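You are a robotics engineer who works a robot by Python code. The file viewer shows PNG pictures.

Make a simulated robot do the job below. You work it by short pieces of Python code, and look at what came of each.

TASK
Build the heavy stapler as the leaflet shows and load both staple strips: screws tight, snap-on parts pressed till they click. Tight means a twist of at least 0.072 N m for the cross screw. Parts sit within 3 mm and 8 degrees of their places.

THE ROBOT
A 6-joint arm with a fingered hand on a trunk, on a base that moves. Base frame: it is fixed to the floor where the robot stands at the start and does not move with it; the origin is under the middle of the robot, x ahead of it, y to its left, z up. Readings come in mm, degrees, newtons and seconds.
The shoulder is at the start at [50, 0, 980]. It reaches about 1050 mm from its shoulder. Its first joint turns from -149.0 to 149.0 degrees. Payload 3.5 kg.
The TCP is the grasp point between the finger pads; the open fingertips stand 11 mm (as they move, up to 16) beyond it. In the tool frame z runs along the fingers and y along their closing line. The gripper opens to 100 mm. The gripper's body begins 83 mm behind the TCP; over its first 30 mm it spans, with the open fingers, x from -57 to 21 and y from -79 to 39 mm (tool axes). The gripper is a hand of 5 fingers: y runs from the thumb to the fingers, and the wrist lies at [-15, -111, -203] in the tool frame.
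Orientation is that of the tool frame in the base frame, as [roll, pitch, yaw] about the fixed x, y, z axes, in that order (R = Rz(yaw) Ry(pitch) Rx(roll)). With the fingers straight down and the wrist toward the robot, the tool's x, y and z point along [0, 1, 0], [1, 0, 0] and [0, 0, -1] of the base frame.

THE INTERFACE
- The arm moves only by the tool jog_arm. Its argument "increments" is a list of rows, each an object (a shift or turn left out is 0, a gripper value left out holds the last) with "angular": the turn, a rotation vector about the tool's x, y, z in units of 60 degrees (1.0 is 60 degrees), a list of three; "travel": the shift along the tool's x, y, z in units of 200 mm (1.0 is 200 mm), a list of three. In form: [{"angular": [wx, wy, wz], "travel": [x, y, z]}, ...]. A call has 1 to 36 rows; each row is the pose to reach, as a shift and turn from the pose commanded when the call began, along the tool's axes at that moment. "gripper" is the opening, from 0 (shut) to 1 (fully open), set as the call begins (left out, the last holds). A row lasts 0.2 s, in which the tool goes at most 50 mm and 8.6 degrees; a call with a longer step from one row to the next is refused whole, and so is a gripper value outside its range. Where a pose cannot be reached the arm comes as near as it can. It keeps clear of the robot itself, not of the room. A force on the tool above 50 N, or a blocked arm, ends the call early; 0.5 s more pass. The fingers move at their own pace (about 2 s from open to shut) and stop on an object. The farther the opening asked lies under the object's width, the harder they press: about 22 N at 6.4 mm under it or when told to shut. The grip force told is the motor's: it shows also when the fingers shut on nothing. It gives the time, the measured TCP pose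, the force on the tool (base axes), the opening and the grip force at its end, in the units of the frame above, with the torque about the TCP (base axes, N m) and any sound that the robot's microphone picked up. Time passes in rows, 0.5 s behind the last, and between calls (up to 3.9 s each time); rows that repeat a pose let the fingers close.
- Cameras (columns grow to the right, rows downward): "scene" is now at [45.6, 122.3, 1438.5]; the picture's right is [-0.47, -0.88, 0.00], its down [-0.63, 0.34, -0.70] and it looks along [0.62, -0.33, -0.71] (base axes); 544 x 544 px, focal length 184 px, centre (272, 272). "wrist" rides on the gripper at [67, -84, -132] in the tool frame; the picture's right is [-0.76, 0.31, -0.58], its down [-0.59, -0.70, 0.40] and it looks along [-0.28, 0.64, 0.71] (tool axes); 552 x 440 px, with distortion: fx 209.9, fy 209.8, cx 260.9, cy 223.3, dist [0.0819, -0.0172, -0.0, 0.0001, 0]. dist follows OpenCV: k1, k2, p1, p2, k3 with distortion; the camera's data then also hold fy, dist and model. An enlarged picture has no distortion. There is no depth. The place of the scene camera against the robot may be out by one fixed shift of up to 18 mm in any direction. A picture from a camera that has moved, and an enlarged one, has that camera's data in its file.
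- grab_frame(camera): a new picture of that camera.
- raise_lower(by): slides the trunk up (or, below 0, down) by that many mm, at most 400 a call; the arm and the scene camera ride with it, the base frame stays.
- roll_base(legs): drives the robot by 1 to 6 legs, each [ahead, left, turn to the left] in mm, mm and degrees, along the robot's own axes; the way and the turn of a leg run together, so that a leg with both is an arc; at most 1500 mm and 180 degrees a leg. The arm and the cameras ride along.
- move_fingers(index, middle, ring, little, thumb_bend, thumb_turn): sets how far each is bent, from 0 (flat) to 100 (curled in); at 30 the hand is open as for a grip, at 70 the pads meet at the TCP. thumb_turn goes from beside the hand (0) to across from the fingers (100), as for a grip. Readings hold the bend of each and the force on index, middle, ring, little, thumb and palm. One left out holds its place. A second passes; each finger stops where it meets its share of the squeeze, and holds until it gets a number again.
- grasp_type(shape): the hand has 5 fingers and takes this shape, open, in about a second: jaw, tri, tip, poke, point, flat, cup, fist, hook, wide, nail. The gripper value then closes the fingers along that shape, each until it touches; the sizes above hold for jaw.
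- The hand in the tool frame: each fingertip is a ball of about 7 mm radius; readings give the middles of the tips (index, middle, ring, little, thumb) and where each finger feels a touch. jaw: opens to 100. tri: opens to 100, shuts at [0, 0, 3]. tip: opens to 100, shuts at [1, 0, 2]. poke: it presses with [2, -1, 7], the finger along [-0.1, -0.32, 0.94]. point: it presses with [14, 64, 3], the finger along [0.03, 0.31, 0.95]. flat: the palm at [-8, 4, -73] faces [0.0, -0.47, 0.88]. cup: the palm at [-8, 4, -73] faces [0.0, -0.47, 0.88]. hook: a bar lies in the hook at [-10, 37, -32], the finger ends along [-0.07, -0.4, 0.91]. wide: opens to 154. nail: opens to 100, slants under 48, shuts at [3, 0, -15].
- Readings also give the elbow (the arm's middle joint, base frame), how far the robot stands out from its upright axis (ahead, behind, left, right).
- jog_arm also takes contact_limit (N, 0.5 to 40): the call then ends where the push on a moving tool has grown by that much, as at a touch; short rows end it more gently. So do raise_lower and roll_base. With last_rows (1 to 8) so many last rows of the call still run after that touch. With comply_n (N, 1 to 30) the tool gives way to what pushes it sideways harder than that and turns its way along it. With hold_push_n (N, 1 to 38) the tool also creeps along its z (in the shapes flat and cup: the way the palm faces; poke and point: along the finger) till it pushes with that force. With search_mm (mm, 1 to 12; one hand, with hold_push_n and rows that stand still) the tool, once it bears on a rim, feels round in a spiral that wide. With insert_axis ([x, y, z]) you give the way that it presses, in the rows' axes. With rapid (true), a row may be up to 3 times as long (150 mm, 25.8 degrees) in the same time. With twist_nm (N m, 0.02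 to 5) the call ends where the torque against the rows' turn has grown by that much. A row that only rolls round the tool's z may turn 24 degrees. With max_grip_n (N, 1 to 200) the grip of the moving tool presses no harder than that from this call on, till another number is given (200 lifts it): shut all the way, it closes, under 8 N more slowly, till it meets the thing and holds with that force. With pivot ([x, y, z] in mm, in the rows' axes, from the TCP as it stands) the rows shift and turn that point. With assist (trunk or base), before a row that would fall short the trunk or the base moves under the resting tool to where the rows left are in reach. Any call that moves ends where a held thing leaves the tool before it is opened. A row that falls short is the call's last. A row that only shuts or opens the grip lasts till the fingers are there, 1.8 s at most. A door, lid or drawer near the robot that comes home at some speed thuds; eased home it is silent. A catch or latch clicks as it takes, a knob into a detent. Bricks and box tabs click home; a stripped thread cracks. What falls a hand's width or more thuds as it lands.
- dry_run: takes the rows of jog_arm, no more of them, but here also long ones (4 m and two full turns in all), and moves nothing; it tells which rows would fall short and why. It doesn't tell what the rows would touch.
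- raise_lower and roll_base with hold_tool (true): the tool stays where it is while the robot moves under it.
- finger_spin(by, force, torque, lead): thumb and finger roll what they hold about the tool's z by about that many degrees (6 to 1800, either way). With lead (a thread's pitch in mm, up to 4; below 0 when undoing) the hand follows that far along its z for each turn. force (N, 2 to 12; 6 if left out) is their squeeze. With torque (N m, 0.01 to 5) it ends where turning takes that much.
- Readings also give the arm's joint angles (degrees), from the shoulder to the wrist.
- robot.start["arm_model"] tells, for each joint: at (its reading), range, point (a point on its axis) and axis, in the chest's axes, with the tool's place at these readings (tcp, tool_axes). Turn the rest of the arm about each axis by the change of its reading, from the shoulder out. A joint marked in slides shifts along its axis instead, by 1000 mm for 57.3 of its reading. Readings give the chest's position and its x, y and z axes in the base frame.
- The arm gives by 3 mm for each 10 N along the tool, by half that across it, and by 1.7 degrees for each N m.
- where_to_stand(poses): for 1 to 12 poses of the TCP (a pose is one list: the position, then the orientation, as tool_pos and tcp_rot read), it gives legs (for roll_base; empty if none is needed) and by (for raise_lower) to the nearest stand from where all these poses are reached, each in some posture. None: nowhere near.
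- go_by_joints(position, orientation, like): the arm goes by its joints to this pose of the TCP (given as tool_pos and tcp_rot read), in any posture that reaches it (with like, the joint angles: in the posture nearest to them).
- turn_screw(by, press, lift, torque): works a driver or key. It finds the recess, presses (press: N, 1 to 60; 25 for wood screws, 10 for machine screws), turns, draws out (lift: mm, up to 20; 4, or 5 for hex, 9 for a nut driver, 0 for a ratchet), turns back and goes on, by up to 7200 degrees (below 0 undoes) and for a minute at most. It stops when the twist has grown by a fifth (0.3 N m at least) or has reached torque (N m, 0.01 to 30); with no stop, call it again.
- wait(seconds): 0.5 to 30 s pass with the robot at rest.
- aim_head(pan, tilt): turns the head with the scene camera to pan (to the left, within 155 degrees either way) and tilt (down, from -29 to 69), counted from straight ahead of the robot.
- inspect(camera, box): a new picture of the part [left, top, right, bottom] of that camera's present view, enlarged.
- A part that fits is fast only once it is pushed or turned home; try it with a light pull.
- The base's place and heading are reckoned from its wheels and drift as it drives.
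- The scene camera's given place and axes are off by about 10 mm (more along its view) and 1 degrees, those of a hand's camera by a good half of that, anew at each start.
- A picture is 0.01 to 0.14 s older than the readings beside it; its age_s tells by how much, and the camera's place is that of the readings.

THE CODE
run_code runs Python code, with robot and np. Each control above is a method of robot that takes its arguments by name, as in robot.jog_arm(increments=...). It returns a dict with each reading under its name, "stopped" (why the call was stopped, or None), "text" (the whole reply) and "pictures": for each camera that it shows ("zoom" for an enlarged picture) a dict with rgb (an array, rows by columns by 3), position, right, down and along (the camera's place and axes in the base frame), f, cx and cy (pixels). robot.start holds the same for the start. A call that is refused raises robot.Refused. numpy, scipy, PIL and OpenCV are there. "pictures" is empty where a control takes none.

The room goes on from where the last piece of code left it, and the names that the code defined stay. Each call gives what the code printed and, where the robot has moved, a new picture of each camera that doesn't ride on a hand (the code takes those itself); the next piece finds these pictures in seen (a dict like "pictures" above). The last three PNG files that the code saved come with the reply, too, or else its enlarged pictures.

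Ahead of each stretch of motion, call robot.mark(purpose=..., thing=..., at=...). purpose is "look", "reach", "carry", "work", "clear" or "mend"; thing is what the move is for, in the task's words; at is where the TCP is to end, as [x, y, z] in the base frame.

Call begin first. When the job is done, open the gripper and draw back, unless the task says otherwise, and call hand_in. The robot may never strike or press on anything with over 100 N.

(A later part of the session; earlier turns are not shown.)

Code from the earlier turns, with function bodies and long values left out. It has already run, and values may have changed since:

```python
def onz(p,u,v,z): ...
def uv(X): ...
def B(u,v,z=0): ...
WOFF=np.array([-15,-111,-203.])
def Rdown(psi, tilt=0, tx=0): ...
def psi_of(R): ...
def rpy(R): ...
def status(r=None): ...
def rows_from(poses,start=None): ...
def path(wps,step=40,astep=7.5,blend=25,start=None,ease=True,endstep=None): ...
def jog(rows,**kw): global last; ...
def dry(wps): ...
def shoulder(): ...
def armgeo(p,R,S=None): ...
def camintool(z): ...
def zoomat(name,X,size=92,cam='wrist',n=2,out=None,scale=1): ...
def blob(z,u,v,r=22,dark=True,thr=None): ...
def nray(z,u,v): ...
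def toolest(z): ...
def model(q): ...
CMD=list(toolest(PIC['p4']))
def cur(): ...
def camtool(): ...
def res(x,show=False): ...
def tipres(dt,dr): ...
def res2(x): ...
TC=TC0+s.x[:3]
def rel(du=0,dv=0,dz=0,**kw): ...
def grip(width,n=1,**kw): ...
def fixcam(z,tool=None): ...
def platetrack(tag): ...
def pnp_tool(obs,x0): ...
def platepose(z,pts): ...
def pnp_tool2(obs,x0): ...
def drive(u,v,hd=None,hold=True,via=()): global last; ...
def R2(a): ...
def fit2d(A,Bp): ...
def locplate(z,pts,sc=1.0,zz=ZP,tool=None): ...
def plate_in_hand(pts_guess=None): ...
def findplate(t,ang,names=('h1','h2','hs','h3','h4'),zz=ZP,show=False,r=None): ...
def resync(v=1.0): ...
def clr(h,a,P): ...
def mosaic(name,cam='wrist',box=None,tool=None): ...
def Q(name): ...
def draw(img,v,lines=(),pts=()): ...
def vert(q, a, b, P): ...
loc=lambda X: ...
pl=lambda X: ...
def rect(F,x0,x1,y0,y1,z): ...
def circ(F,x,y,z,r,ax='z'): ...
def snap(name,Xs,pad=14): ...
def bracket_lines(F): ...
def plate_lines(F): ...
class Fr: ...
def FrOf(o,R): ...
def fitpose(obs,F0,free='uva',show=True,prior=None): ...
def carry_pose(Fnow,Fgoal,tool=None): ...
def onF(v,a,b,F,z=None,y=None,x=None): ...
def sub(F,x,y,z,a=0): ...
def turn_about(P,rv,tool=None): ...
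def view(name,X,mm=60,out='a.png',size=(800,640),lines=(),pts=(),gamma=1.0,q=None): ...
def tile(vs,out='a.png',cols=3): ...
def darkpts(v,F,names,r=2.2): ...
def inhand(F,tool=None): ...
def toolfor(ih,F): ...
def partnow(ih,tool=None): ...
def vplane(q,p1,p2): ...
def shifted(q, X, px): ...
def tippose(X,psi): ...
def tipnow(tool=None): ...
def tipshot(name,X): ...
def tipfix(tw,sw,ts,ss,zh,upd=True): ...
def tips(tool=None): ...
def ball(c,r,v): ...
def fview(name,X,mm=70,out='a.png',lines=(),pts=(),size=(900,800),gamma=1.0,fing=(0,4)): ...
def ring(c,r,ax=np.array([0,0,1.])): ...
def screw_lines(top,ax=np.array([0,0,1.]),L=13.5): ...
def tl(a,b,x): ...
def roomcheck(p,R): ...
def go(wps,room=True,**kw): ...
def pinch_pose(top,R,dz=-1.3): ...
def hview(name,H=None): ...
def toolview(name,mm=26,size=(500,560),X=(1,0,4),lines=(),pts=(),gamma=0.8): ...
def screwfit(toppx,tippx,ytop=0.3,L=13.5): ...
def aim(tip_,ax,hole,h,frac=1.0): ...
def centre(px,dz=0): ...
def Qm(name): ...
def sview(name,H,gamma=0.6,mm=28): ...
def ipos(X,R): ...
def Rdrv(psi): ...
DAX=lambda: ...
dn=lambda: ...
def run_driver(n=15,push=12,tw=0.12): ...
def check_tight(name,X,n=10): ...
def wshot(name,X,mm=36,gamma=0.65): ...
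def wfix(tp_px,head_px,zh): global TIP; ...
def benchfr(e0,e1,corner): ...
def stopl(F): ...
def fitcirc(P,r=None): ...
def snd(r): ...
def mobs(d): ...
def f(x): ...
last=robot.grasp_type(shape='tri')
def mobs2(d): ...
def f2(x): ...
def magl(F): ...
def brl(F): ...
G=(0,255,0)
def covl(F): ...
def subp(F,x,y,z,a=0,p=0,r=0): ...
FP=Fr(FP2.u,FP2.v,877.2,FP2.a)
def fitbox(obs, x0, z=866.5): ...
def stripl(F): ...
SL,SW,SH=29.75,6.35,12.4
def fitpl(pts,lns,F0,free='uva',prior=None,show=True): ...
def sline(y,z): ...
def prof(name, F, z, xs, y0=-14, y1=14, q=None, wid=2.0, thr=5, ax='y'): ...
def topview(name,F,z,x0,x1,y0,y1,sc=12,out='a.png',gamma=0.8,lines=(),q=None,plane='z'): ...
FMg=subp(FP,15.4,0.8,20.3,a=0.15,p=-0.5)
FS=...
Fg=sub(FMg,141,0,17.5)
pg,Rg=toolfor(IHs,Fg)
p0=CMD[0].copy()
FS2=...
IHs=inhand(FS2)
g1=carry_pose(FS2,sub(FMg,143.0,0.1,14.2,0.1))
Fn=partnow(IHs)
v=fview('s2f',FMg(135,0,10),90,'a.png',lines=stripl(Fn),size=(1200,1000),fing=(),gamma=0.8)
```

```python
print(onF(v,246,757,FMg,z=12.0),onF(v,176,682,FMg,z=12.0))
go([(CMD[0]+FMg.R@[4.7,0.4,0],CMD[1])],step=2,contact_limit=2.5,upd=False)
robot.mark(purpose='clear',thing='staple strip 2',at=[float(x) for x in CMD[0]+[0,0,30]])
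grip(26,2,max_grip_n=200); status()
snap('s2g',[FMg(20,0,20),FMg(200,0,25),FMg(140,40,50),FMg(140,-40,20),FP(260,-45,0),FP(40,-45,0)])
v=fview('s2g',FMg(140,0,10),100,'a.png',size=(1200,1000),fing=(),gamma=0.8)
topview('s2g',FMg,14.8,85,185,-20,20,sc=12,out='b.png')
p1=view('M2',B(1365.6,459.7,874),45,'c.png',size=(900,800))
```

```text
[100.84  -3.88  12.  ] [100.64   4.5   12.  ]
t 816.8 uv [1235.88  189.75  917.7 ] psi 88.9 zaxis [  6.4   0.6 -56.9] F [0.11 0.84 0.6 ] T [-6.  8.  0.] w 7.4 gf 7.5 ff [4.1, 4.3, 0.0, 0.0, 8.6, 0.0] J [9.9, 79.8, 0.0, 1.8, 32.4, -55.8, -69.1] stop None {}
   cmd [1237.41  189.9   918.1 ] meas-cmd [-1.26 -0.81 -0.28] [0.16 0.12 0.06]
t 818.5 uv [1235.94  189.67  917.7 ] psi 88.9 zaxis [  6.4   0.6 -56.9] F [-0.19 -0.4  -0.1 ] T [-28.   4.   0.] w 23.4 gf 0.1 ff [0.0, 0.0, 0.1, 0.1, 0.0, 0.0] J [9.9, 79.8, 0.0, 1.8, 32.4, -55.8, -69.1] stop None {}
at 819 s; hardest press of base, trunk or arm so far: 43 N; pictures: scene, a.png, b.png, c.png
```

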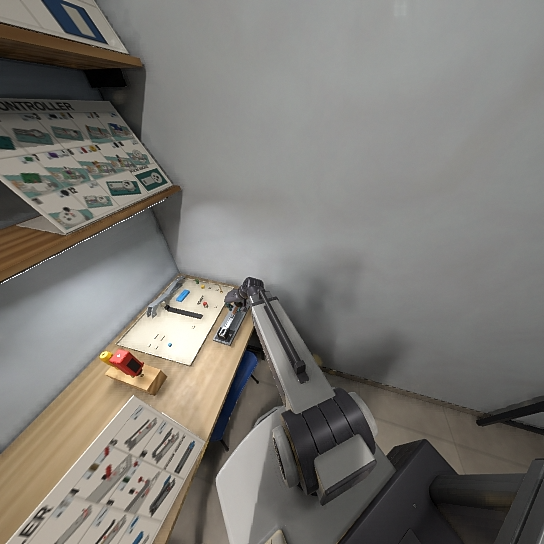

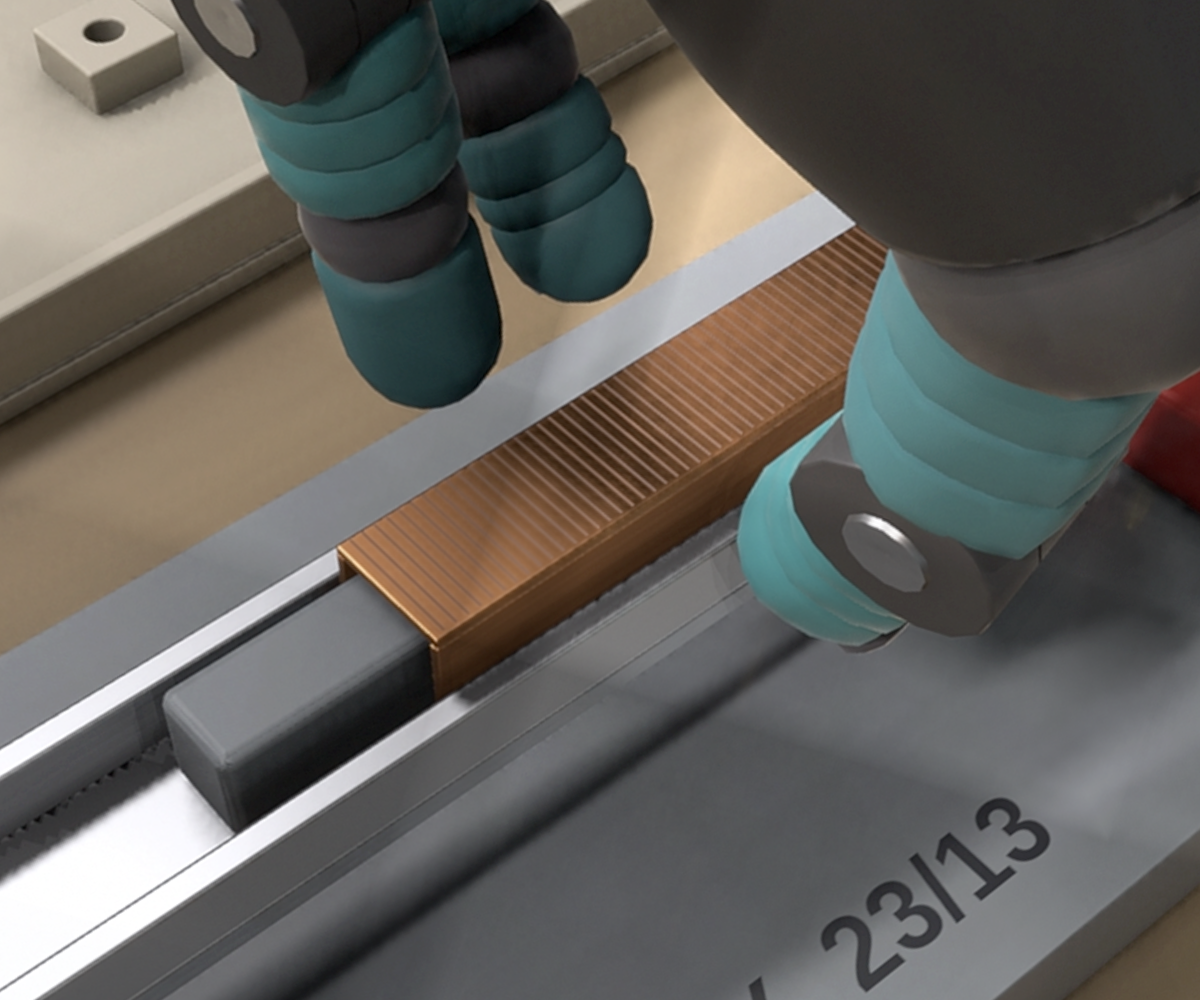

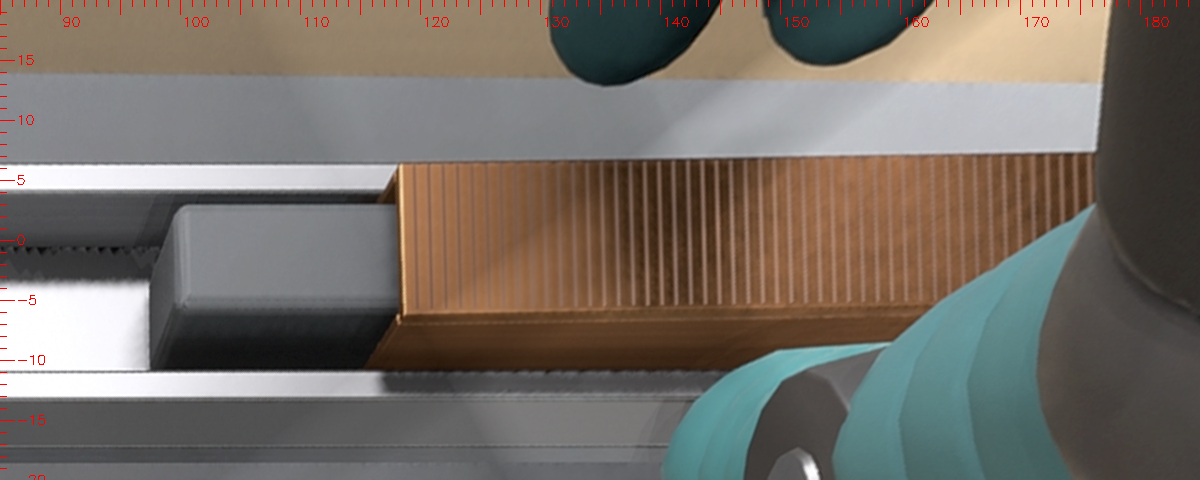

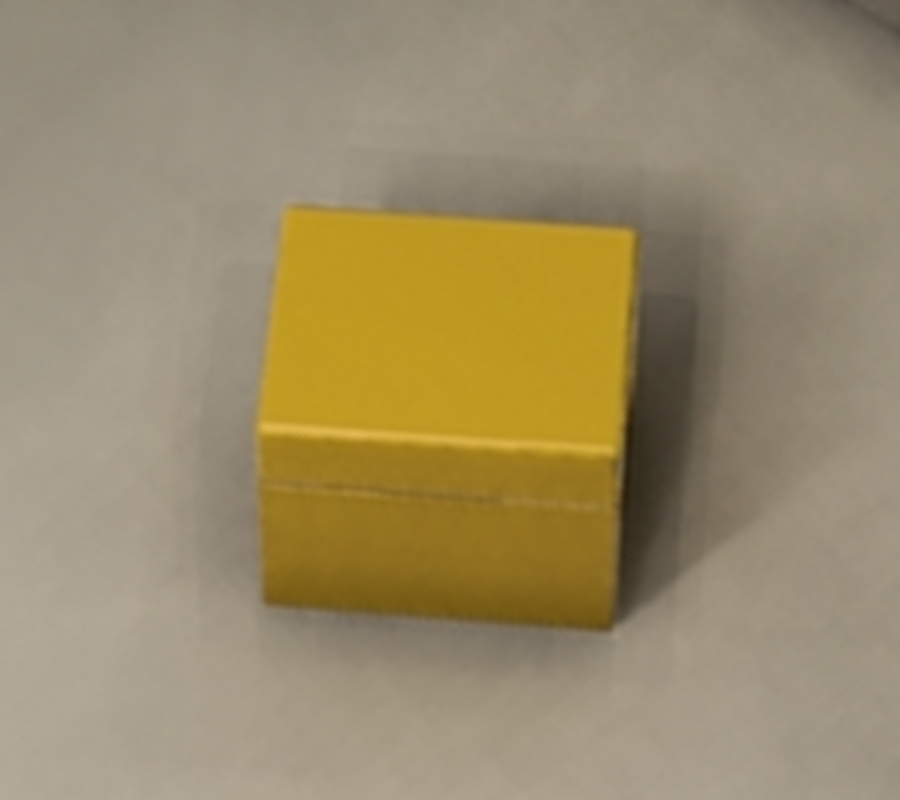

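```python
FH=Fr(1274.5,416,866.5+6.7,0.2); Rh=Rdown(90.2,tilt=10)
def hsl(F): return [circ(F,-28.5,0,0,6.7,'x'),circ(F,28.5,0,0,6.7,'x')]
robot.mark(purpose='reach',thing='long black spring',at=[float(x) for x in FH(0,0,5)])
go([(CMD[0]+[0,0,32],CMD[1]),(B(1258,300,955),Rdown(90,tilt=3)),(FH(0,-5,62),Rh)],step=42,blend=22)
snap('chk6',[FMg(100,0,0),FMg(243,0,20)]) if False else None
last=robot.grasp_type(shape='tip')
go([(FH(0,0,28),Rh)],step=14,gripper=0.26)
snap('hs1',[FH(-35,10,0),FH(35,10,0),FH(-35,-10,0),FH(35,-10,0),FH(0,30,40),FH(0,-40,30)])
v=fview('hs1',FH(0,0,3),90,'a.png',lines=hsl(FH),size=(1100,1000),gamma=0.7); print(last['fingertips'])
```

```text
t 820.6 uv [1273.76  410.55  935.9 ] psi 90.3 zaxis [ -9.7  -0.1 -56.5] F [ 0.42 -0.05  0.6 ] T [ 32.  25. -40.] w 23.4 gf 0.2 ff [0.0, 0.1, 0.1, 0.1, 0.1, 0.0] J [-0.4, 83.8, 0.0, 14.0, 35.0, -65.8, -51.6] stop None {}
   cmd [1274.53  410.66  935.28] meas-cmd [ 0.04 -1.01  0.24] [-0.   -0.23  0.13]
t 822.8 uv [1273.19  415.04  901.  ] psi 90.3 zaxis [ -9.7   0.  -56.5] F [ 0.43 -0.55 -0.4 ] T [18. 26. 20.] w 43.1 gf 0.1 ff [0.0, 0.0, 0.1, 0.0, 0.0, 0.0] J [-0.6, 81.3, 0.0, 14.5, 35.7, -63.5, -53.0] stop None {}
   cmd [1274.24  415.68  901.22] meas-cmd [-0.98 -1.18  0.09] [ 0.1  -0.28  0.11]
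[[0.2, 23.8, 3.8], [-9.1, -11.8, -32.2], [-23.9, -16.5, -40.5], [-34.2, -16.0, -49.3], [-0.5, -30.6, 2.3]]
at 823 s; hardest press of base, trunk or arm so far: 43 N; pictures: scene, a.png
```

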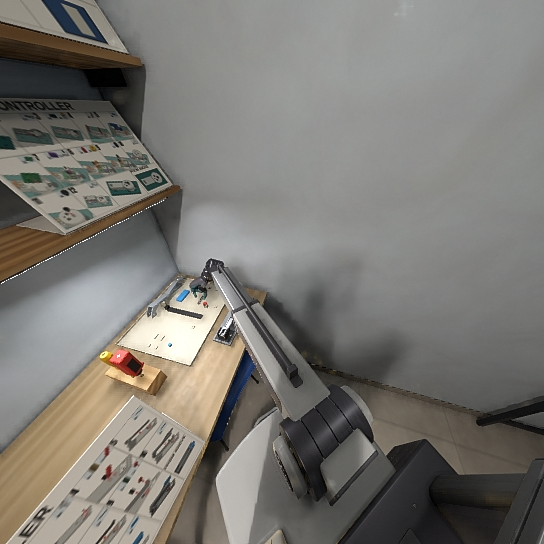

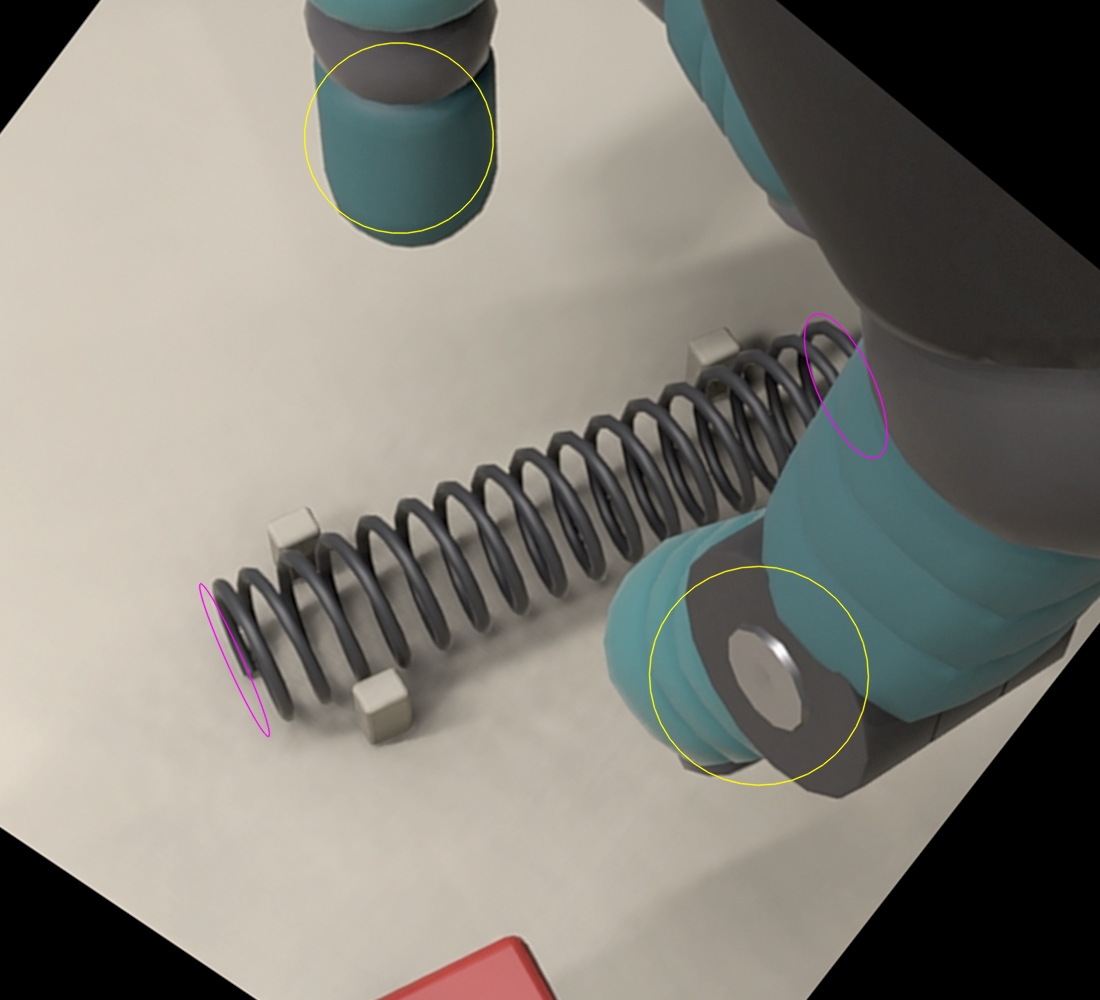

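```python
print([FH.inv(onz(v,a,b,872.8)).round(2) for a,b in [(216,580),(289,720),(293,526),(381,690),(713,347)]])
FH=Fr(FH.u+0.8,FH.v,866.5+6.25,0.2)
ph=FH(0,0,-6.25+8.3)-Rh@np.array([0,-0.3,3.0]); print(uv(ph))
go([(ph+[0,0,6],Rh),(ph,Rh)],step=8,blend=3,contact_limit=3); print(last['fingertips'],last.get('touch'))
def hsl(F): return [circ(F,-28.3,0,0,6.25,'x'),circ(F,28.3,0,0,6.25,'x')]
snap('hs2',[FH(-35,10,0),FH(35,10,0),FH(-35,-10,0),FH(35,-10,0),FH(0,30,20),FH(0,-40,10)])
v=fview('hs2',FH(0,0,3),80,'a.png',lines=hsl(FH),size=(1100,1000),gamma=0.7)
```

```text
[array([-26.83,   7.66,  -0.4 ]), array([-26.75,  -6.66,  -0.4 ]), array([-19.12,   9.42,  -0.4 ]), array([-19.16,  -7.63,  -0.4 ]), array([20.65,  9.02, -0.4 ])]
[1275.82  416.3   877.75]
t 824.6 uv [1276.33  416.21  879.  ] psi 90.2 zaxis [-10.   -0.  -56.4] F [-0.42  0.05 -0.4 ] T [ 6. -8. 20.] w 28.5 gf 0.0 ff [0.0, 0.0, 0.0, 0.1, 0.0, 0.1] J [-0.5, 79.5, 0.0, 14.9, 36.3, -62.4, -54.1] stop None {}
   cmd [1276.06  416.25  877.96] meas-cmd [ 1.04 -0.24  0.9 ] [-0.03  0.09  0.08]
[[-0.9, 19.8, 4.0], [-9.1, -11.8, -32.2], [-23.6, -16.7, -41.1], [-32.7, -15.9, -48.1], [0.4, -21.0, 3.4]] None
at 825 s; hardest press of base, trunk or arm so far: 43 N; pictures: scene, a.png
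```

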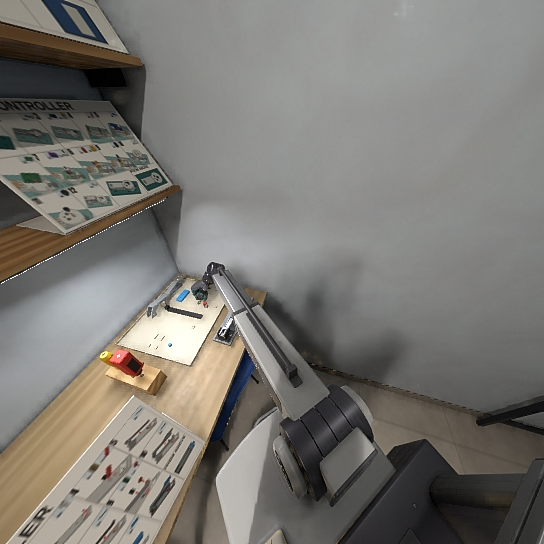

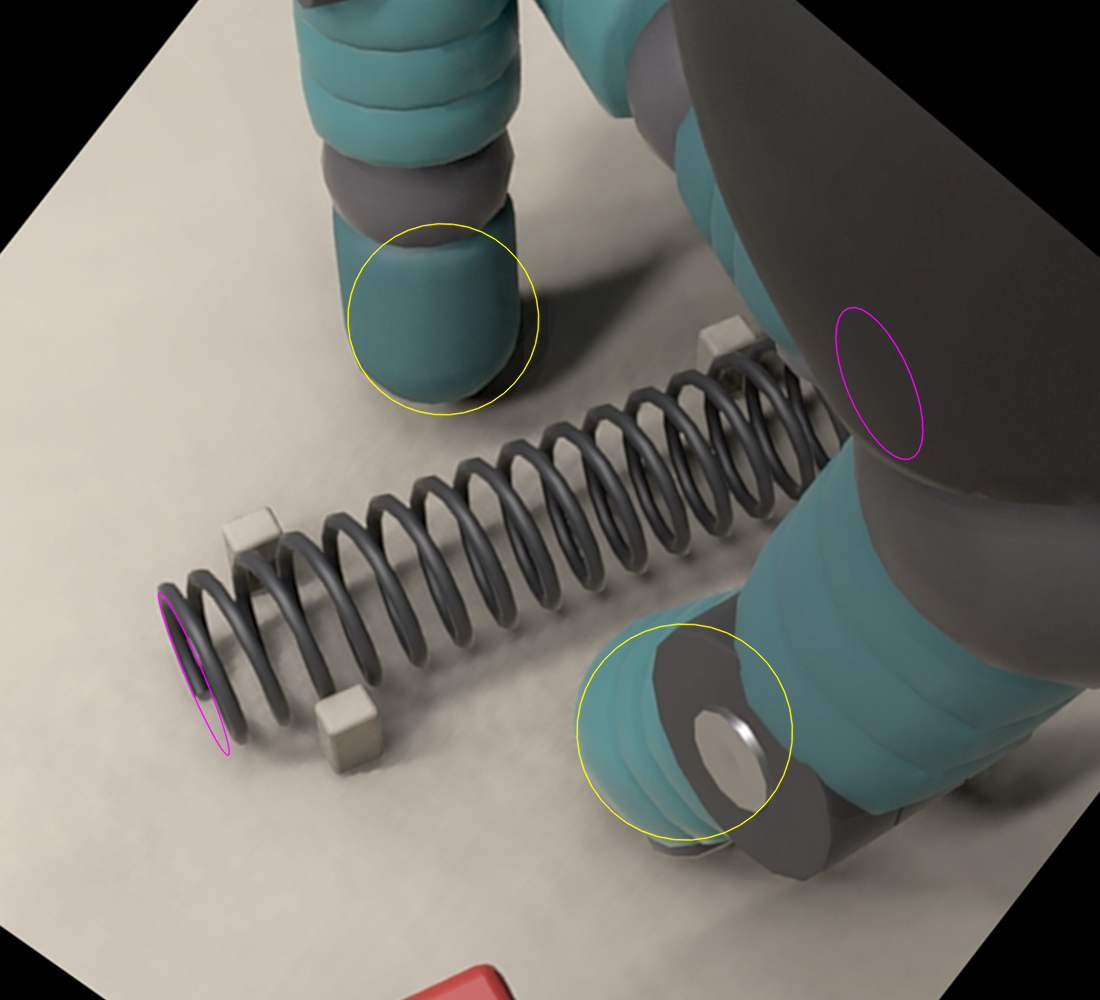

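```python
go([(CMD[0]+B(-0.3,0.3,-1.3),Rh)],upd=False); print(last['fingertips'],last.get('touch'))
grip(0,5,max_grip_n=6); status(); print(last['fingertips'],last.get('touch'))
snap('hs3',[FH(-35,10,0),FH(35,10,0),FH(-35,-10,0),FH(35,-10,0),FH(0,30,20),FH(0,-40,10)])
v=fview('hs3',FH(0,0,3),80,'a.png',lines=hsl(FH),size=(1100,1000),gamma=0.7)
```

```text
t 825.0 uv [1274.71  415.85  878.2 ] psi 90.2 zaxis [-10.   -0.  -56.4] F [ 0.61 -0.29  0.7 ] T [-44.  -9.  30.] w 28.6 gf 0.1 ff [0.0, 0.1, 0.1, 0.0, 1.2, 0.1] J [-0.6, 79.4, 0.0, 14.9, 36.3, -62.3, -54.1] stop None {}
   cmd [1275.76  416.55  876.66] meas-cmd [-1.01 -0.19  0.22] [-0.05  0.12  0.04]
[[-0.9, 19.8, 4.0], [-9.1, -11.8, -32.2], [-23.6, -16.7, -41.1], [-32.7, -15.9, -48.1], [0.4, -21.0, 3.4]] [None, None, None, None, [-5.9, -22.0, 12.1]]
t 828.1 uv [1274.65  415.92  877.8 ] psi 90.2 zaxis [-10.   -0.  -56.4] F [-0.2  -1.04  1.  ] T [-14.   2.  50.] w 17.5 gf 6.3 ff [4.4, 0.0, 0.0, 0.0, 4.8, 0.0] J [-0.6, 79.4, 0.0, 14.9, 36.3, -62.3, -54.1] stop None {}
[[0.9, 11.6, 3.2], [-7.5, -16.6, -45.5], [-22.1, -19.3, -53.6], [-32.0, -17.3, -62.8], [-0.2, -11.0, 2.0]] [[1.7, 8.1, 4.2], None, None, None, [0.0, -5.6, 2.2]]
at 828 s; hardest press of base, trunk or arm so far: 43 N; pictures: scene, a.png
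```

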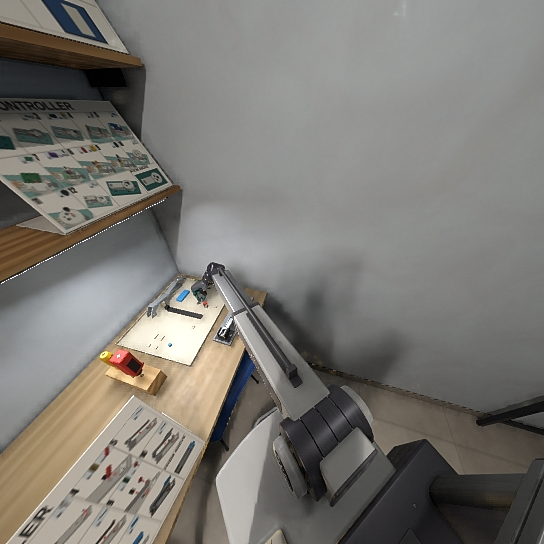

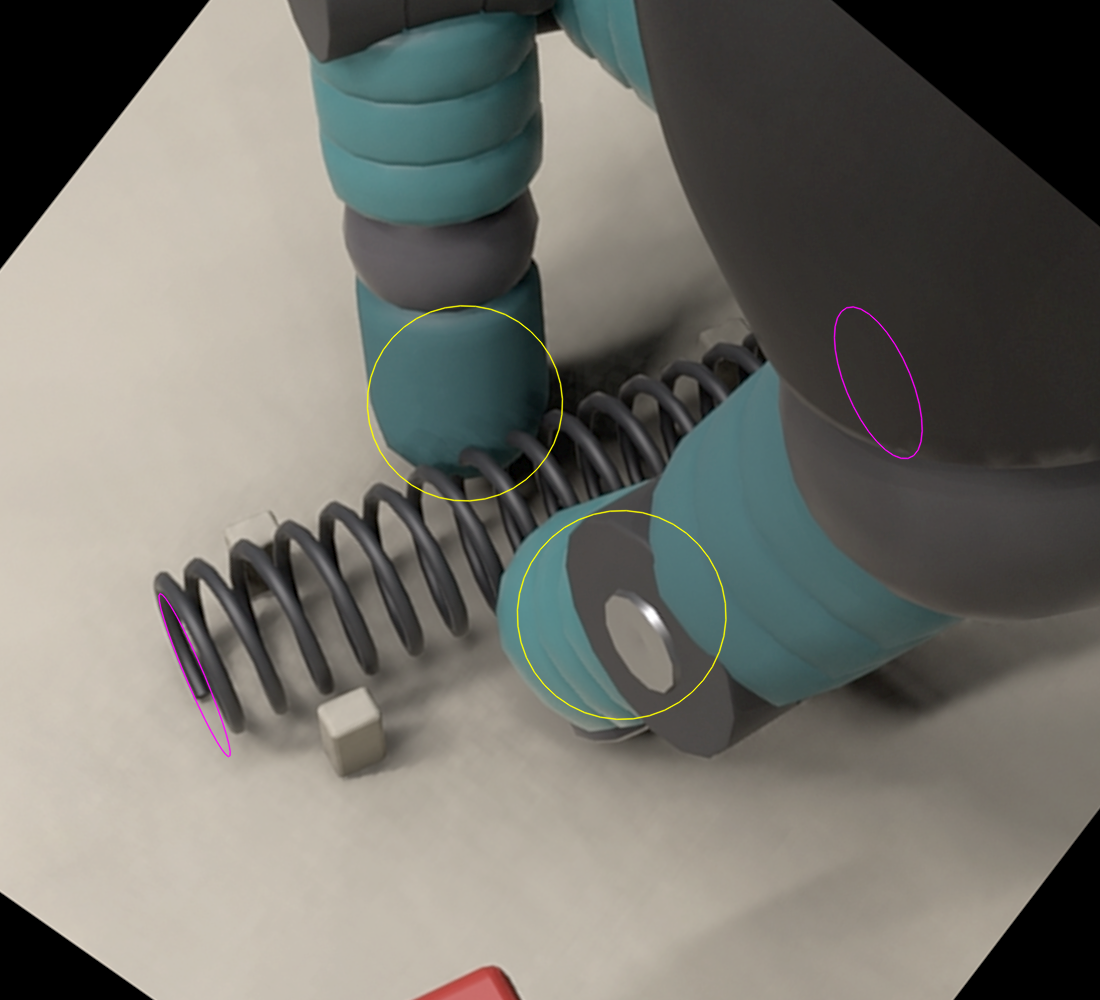

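```python
FHn=sub(FH,0.4,1.4,0.2); IHh=inhand(FHn); print(IHh[0].round(2))
Fg=sub(FMg,70,0,22); pg,Rg=toolfor(IHh,Fg); print(uv(pg),psi_of(Rg),armgeo(pg,Rg))
robot.mark(purpose='carry',thing='long black spring',at=[float(x) for x in pg-[0,0,7]])
p0=CMD[0].copy()
go([(p0+B(0,0,22),CMD[1]),(p0+B(0,-35,55),CMD[1]),(B(1215,260,942),Rg),(pg+B(8,8,14),Rg),(pg,Rg)],step=34,blend=16)
print(last['fingertips'])
Fn=partnow(IHh); snap('hs4',[FMg(0,0,20),FMg(130,0,25),FMg(70,40,50),FMg(70,-40,20),FP(160,-45,0),FP(20,-45,0)])
v=fview('hs4',FMg(62,0,16),100,'a.png',lines=hsl(Fn)+[(L,G) for L in magl(FMg)],size=(1200,1000),fing=(),gamma=0.8)
print('wall plane'); prof('hs4',FMg,9.5,[42],-16,14,wid=1); print(FMg.inv(Fn(0,0,0))); prof('hs4',FP,0,[90,120],-48,-38); prof('hs4',FP,0,[90],38,48)
```

```text
[-0.58  0.86  3.67]
[1160.07  190.86  923.82] 87.32295671875428 {'W': array([1203.13,   77.73, 1121.56]), 'L': 493, 'elev': -10, 'bend': 66}
t 830.7 uv [1159.37  189.44  923.3 ] psi 87.3 zaxis [ -9.4   0.5 -56.5] F [ 0.69 -0.73 -0.3 ] T [ 8.  6. 20.] w 17.5 gf 6.0 ff [4.4, 0.1, 0.0, 0.0, 4.4, 0.0] J [8.2, 79.4, 0.0, 0.7, 37.5, -65.5, -59.6] stop None {}
   cmd [1159.82  190.62  923.56] meas-cmd [-0.99 -0.96 -1.02] [0.13 0.11 0.06]
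[[0.9, 11.6, 3.2], [-7.8, -15.5, -48.8], [-22.6, -19.9, -55.4], [-32.2, -17.0, -63.4], [-0.2, -11.0, 2.0]]
wall plane
x 42 -13.25(+3) -10.40(+14) -9.95(+34) -7.95(-43) -7.65(+36) -4.45(+9) 0.70(-16) 8.10(+6) 10.25(-9) 12.50(+3)
[69.76 -0.25 21.75]
x 90 -42.60(+16)
x 120 -42.70(+10)
x 90
at 831 s; hardest press of base, trunk or arm so far: 43 N; pictures: scene, a.png
```

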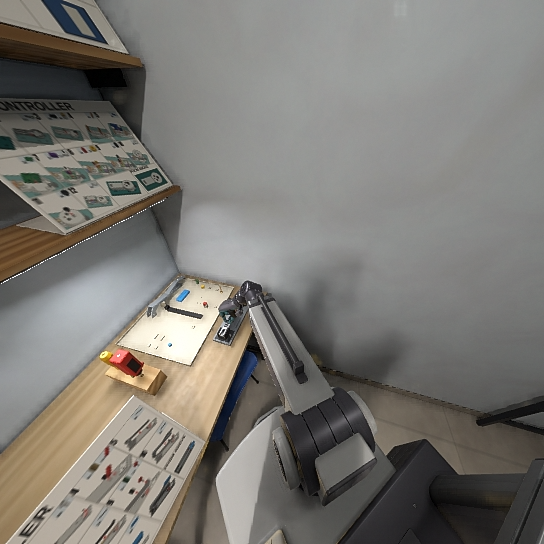

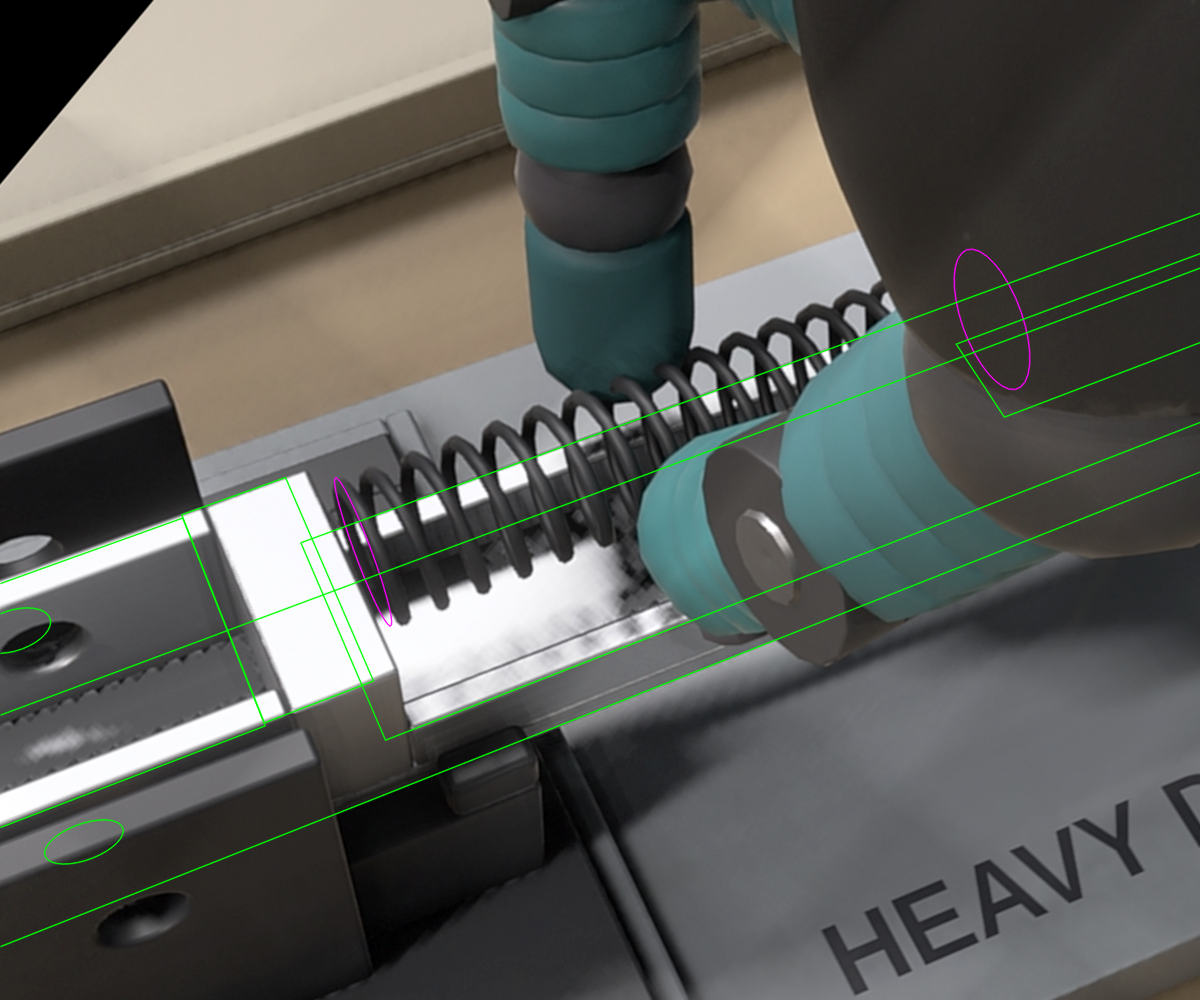

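```python
go([(CMD[0]+FMg.R@[0.1,0.3,-7.0],CMD[1])],step=2.5,contact_limit=3.0,upd=False); print(last['fingertips'],last.get('touch'))
Fn=partnow(IHh); snap('hs5',[FMg(0,0,20),FMg(130,0,25),FMg(70,40,50),FMg(70,-40,20),FP(160,-45,0),FP(20,-45,0)])
v=fview('hs5',FMg(62,0,12),100,'b.png',lines=hsl(Fn),size=(1200,1000),fing=(),gamma=0.8)
if not last['stopped']:
    robot.mark(purpose='clear',thing='long black spring',at=[float(x) for x in CMD[0]+[0,0,30]])
    grip(28,2,max_grip_n=200); status()
    snap('hs6',[FMg(0,0,20),FMg(130,0,25),FMg(70,40,50),FMg(70,-40,20),FP(160,-45,0),FP(20,-45,0)])
    v=fview('hs6',FMg(62,0,12),100,'a.png',lines=hsl(sub(FMg,70,0,8.65)),size=(1200,1000),fing=(),gamma=0.8)
```

```text
t 832.1 uv [1158.61  190.75  917.7 ] psi 87.5 zaxis [ -9.6   0.3 -56.5] F [-0.22 -0.04  1.6 ] T [-27. -46. -20.] w 17.4 gf 6.4 ff [4.5, 0.0, 0.0, 0.2, 6.7, 0.0] J [8.1, 78.8, 0.0, 0.8, 37.6, -65.0, -59.8] stop None {}
   cmd [1159.99  190.91  916.57] meas-cmd [-1.62 -0.25  0.65] [-0.05  0.15  0.08]
[[0.9, 11.6, 3.2], [-7.8, -15.5, -48.8], [-22.6, -19.9, -55.4], [-32.2, -17.0, -63.4], [-0.2, -11.0, 2.0]] [[1.5, 7.8, 3.9], None, None, None, [0.2, -6.6, 5.2]]
t 833.8 uv [1159.02  191.19  917.6 ] psi 87.4 zaxis [ -9.6   0.4 -56.5] F [-0.41 -0.45  1.  ] T [ 12. -16.  20.] w 25.5 gf 0.1 ff [0.1, 0.1, 0.0, 0.0, 0.1, 0.0] J [8.1, 78.7, 0.0, 0.8, 37.6, -64.9, -59.8] stop None {}
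at 834 s; hardest press of base, trunk or arm so far: 43 N; pictures: scene, b.png, a.png
```

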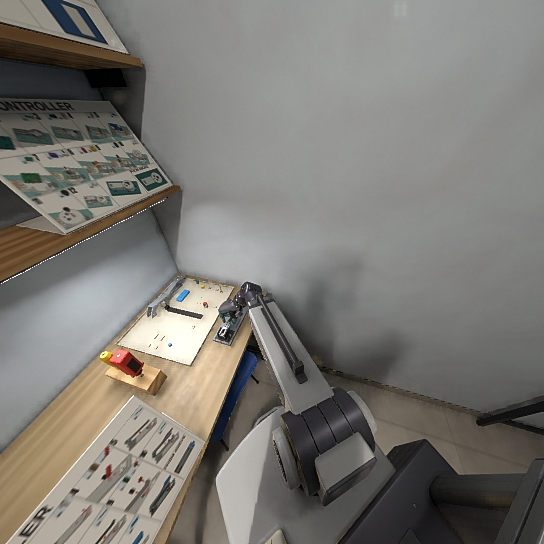

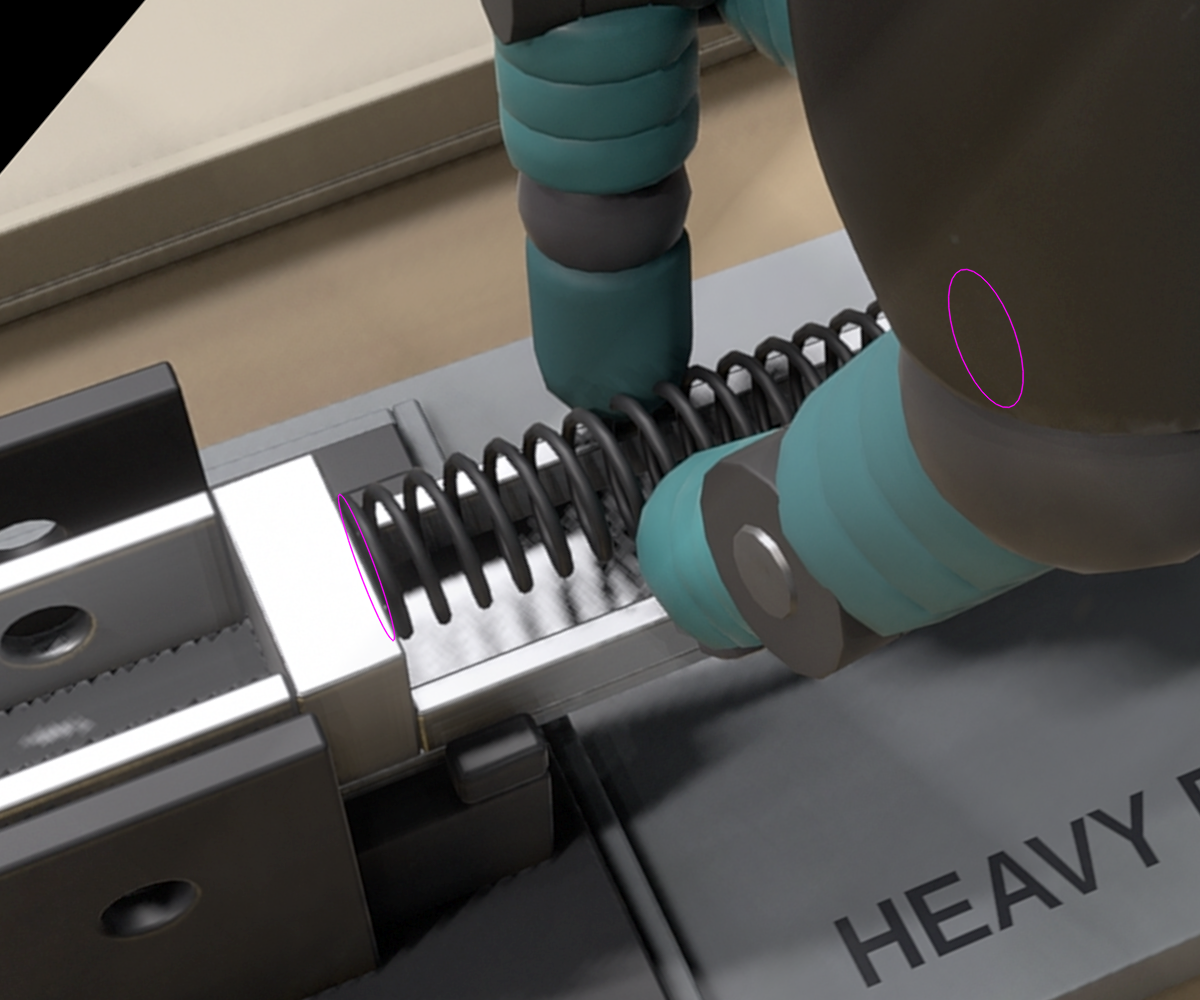

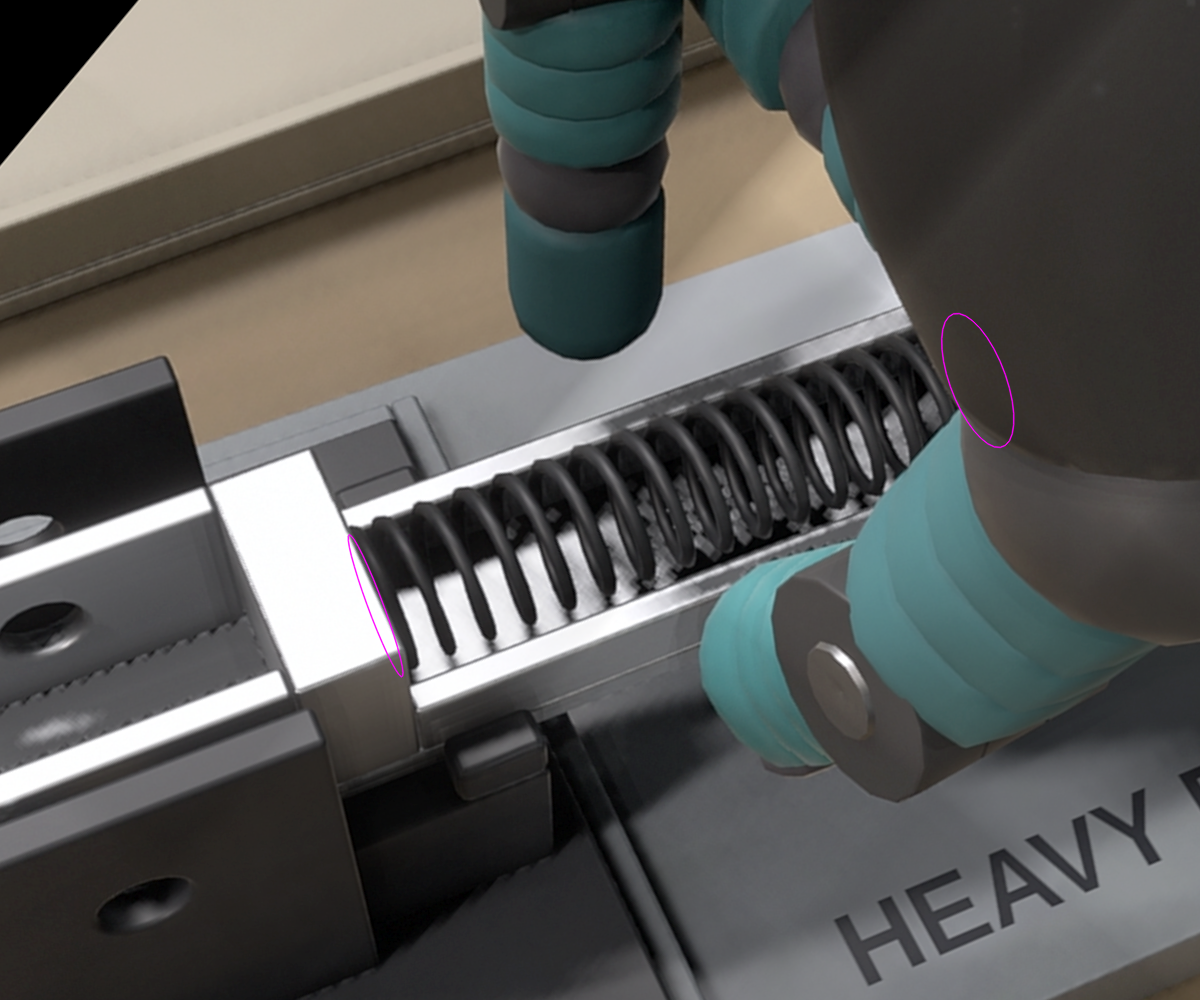

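```python
xp=fitbox([(p1,(1,-1,1),(285,205)),(p1,(-1,-1,1),(639,229)),(p1,(-1,1,1),(620,452)),(p1,(1,1,1),(256,426)),(p1,(1,1,0),(264,603)),(p1,(-1,1,0),(613,630))],[1365,459,125,17,13,15])
FU=Fr(xp[0]+1.8,xp[1]-2.8,866.5,xp[2]-180); print(FU)
PL,PW,PH=8.65,6.7,15.2
def pul(F): return [rect(F,-PL,PL,-PW,PW,0),rect(F,-PL,PL,-PW,PW,PH)]
Ru=Rdown(FU.a+90,tilt=0)
robot.mark(purpose='reach',thing='yellow pusher',at=[float(x) for x in FU(0,0,14.5)])
go([(CMD[0]+[0,0,32],CMD[1]),(B(1230,280,958),Rdown(75,tilt=6)),(FU(0,-25,70),Ru),(FU(0,0,38),Ru)],step=44,blend=24)
snap('pu1',[FU(-20,10,0),FU(20,10,0),FU(-20,-10,0),FU(20,-10,0),FU(0,30,40),FU(0,-40,30),B(1390,510,866),B(1390,510,900)])
v=fview('pu1',FU(0,0,10),60,'a.png',lines=pul(FU),size=(1000,900))
zs=zoomat('mgok',FP(110,0,20),size=90,cam='scene',out='b.png',scale=2)
```

```text
[1364.55  458.86  123.99   17.58   13.41   15.62] [0.03 0.03 0.01 0.01 0.03 0.04]
Fr(1366.35,456.06,866.50,-56.01,p=0.00,r=0.00)
Traceback (most recent call last):
  File "code301", line 7, in <module>
    go([(CMD[0]+[0,0,32],CMD[1]),(B(1230,280,958),Rdown(75,tilt=6)),(FU(0,-25,70),Ru),(FU(0,0,38),Ru)],step=44,blend=24)
    ~~^^^^^^^^^^^^^^^^^^^^^^^^^^^^^^^^^^^^^^^^^^^^^^^^^^^^^^^^^^^^^^^^^^^^^^^^^^^^^^^^^^^^^^^^^^^^^^^^^^^^^^^^^^^^^^^^^^
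  File "code138", line 19, in go
    if b: raise RuntimeError(str((b,uv(p))))
          ^^^^^^^^^^^^^^^^^^^^^^^^^^^^^^^^^^
RuntimeError: (['hand near side wall'], array([1366.35,  456.06,  904.5 ]))
at 834 s; hardest press of base, trunk or arm so far: 43 N; pictures: none, as the robot has not moved
```

```python
def roomcheck(p,R):
    W=uv(p+R@WOFF); C=uv(p+R@TC); bad=[]
    if W[0]>1398: bad.append('wrist near side wall %.0f'%W[0])
    if C[0]>1415: bad.append('camera near side wall')
    if W[1]>630 or C[1]>650: bad.append('near back wall')
    if W[1]>405 and W[2]>1295: bad.append('wrist near shelf')
    if W[1]>30 and W[2]<935: bad.append('wrist near bench')
    if C[1]>50 and C[2]<915: bad.append('camera near bench')
    for c_ in ([-58,-60,-100],[-58,42,-60],[24,-68,-80],[24,55,-40],[-20,55,-40]):
        X=uv(p+R@np.array(c_,float))
        if X[0]>1445: bad.append('hand near side wall')
        if X[1]>688: bad.append('hand near back wall')
    return bad
PL,PW,PH=8.75,6.7,15.5
go([(CMD[0]+[0,0,32],CMD[1]),(B(1230,280,958),Rdown(75,tilt=6)),(FU(0,-25,70),Ru),(FU(0,0,38),Ru)],step=44,blend=24)
snap('pu1',[FU(-20,10,0),FU(20,10,0),FU(-20,-10,0),FU(20,-10,0),FU(0,30,40),FU(0,-40,30),B(1390,510,866),B(1390,510,900)])
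v=fview('pu1',FU(0,0,10),60,'a.png',lines=pul(FU),size=(1000,900))
zs=zoomat('mgok',FP(110,0,20),size=90,cam='scene',out='b.png',scale=2)
```

```text
t 836.7 uv [1366.26  453.68  905.7 ] psi 34.1 zaxis [ -0.2  -0.  -57.3] F [-0.   -1.14 -0.7 ] T [-26.  18.  10.] w 25.6 gf 0.0 ff [0.0, 0.0, 0.0, 0.1, 0.0, 0.1] J [-6.9, 82.3, 0.0, 16.1, -14.1, -47.7, 23.8] stop None {}
   cmd [1366.46  455.4   904.66] meas-cmd [ 0.36 -2.23  0.54] [-0.03  0.17 -0.02]
at 837 s; hardest press of base, trunk or arm so far: 43 N; pictures: scene, a.png, b.png
```

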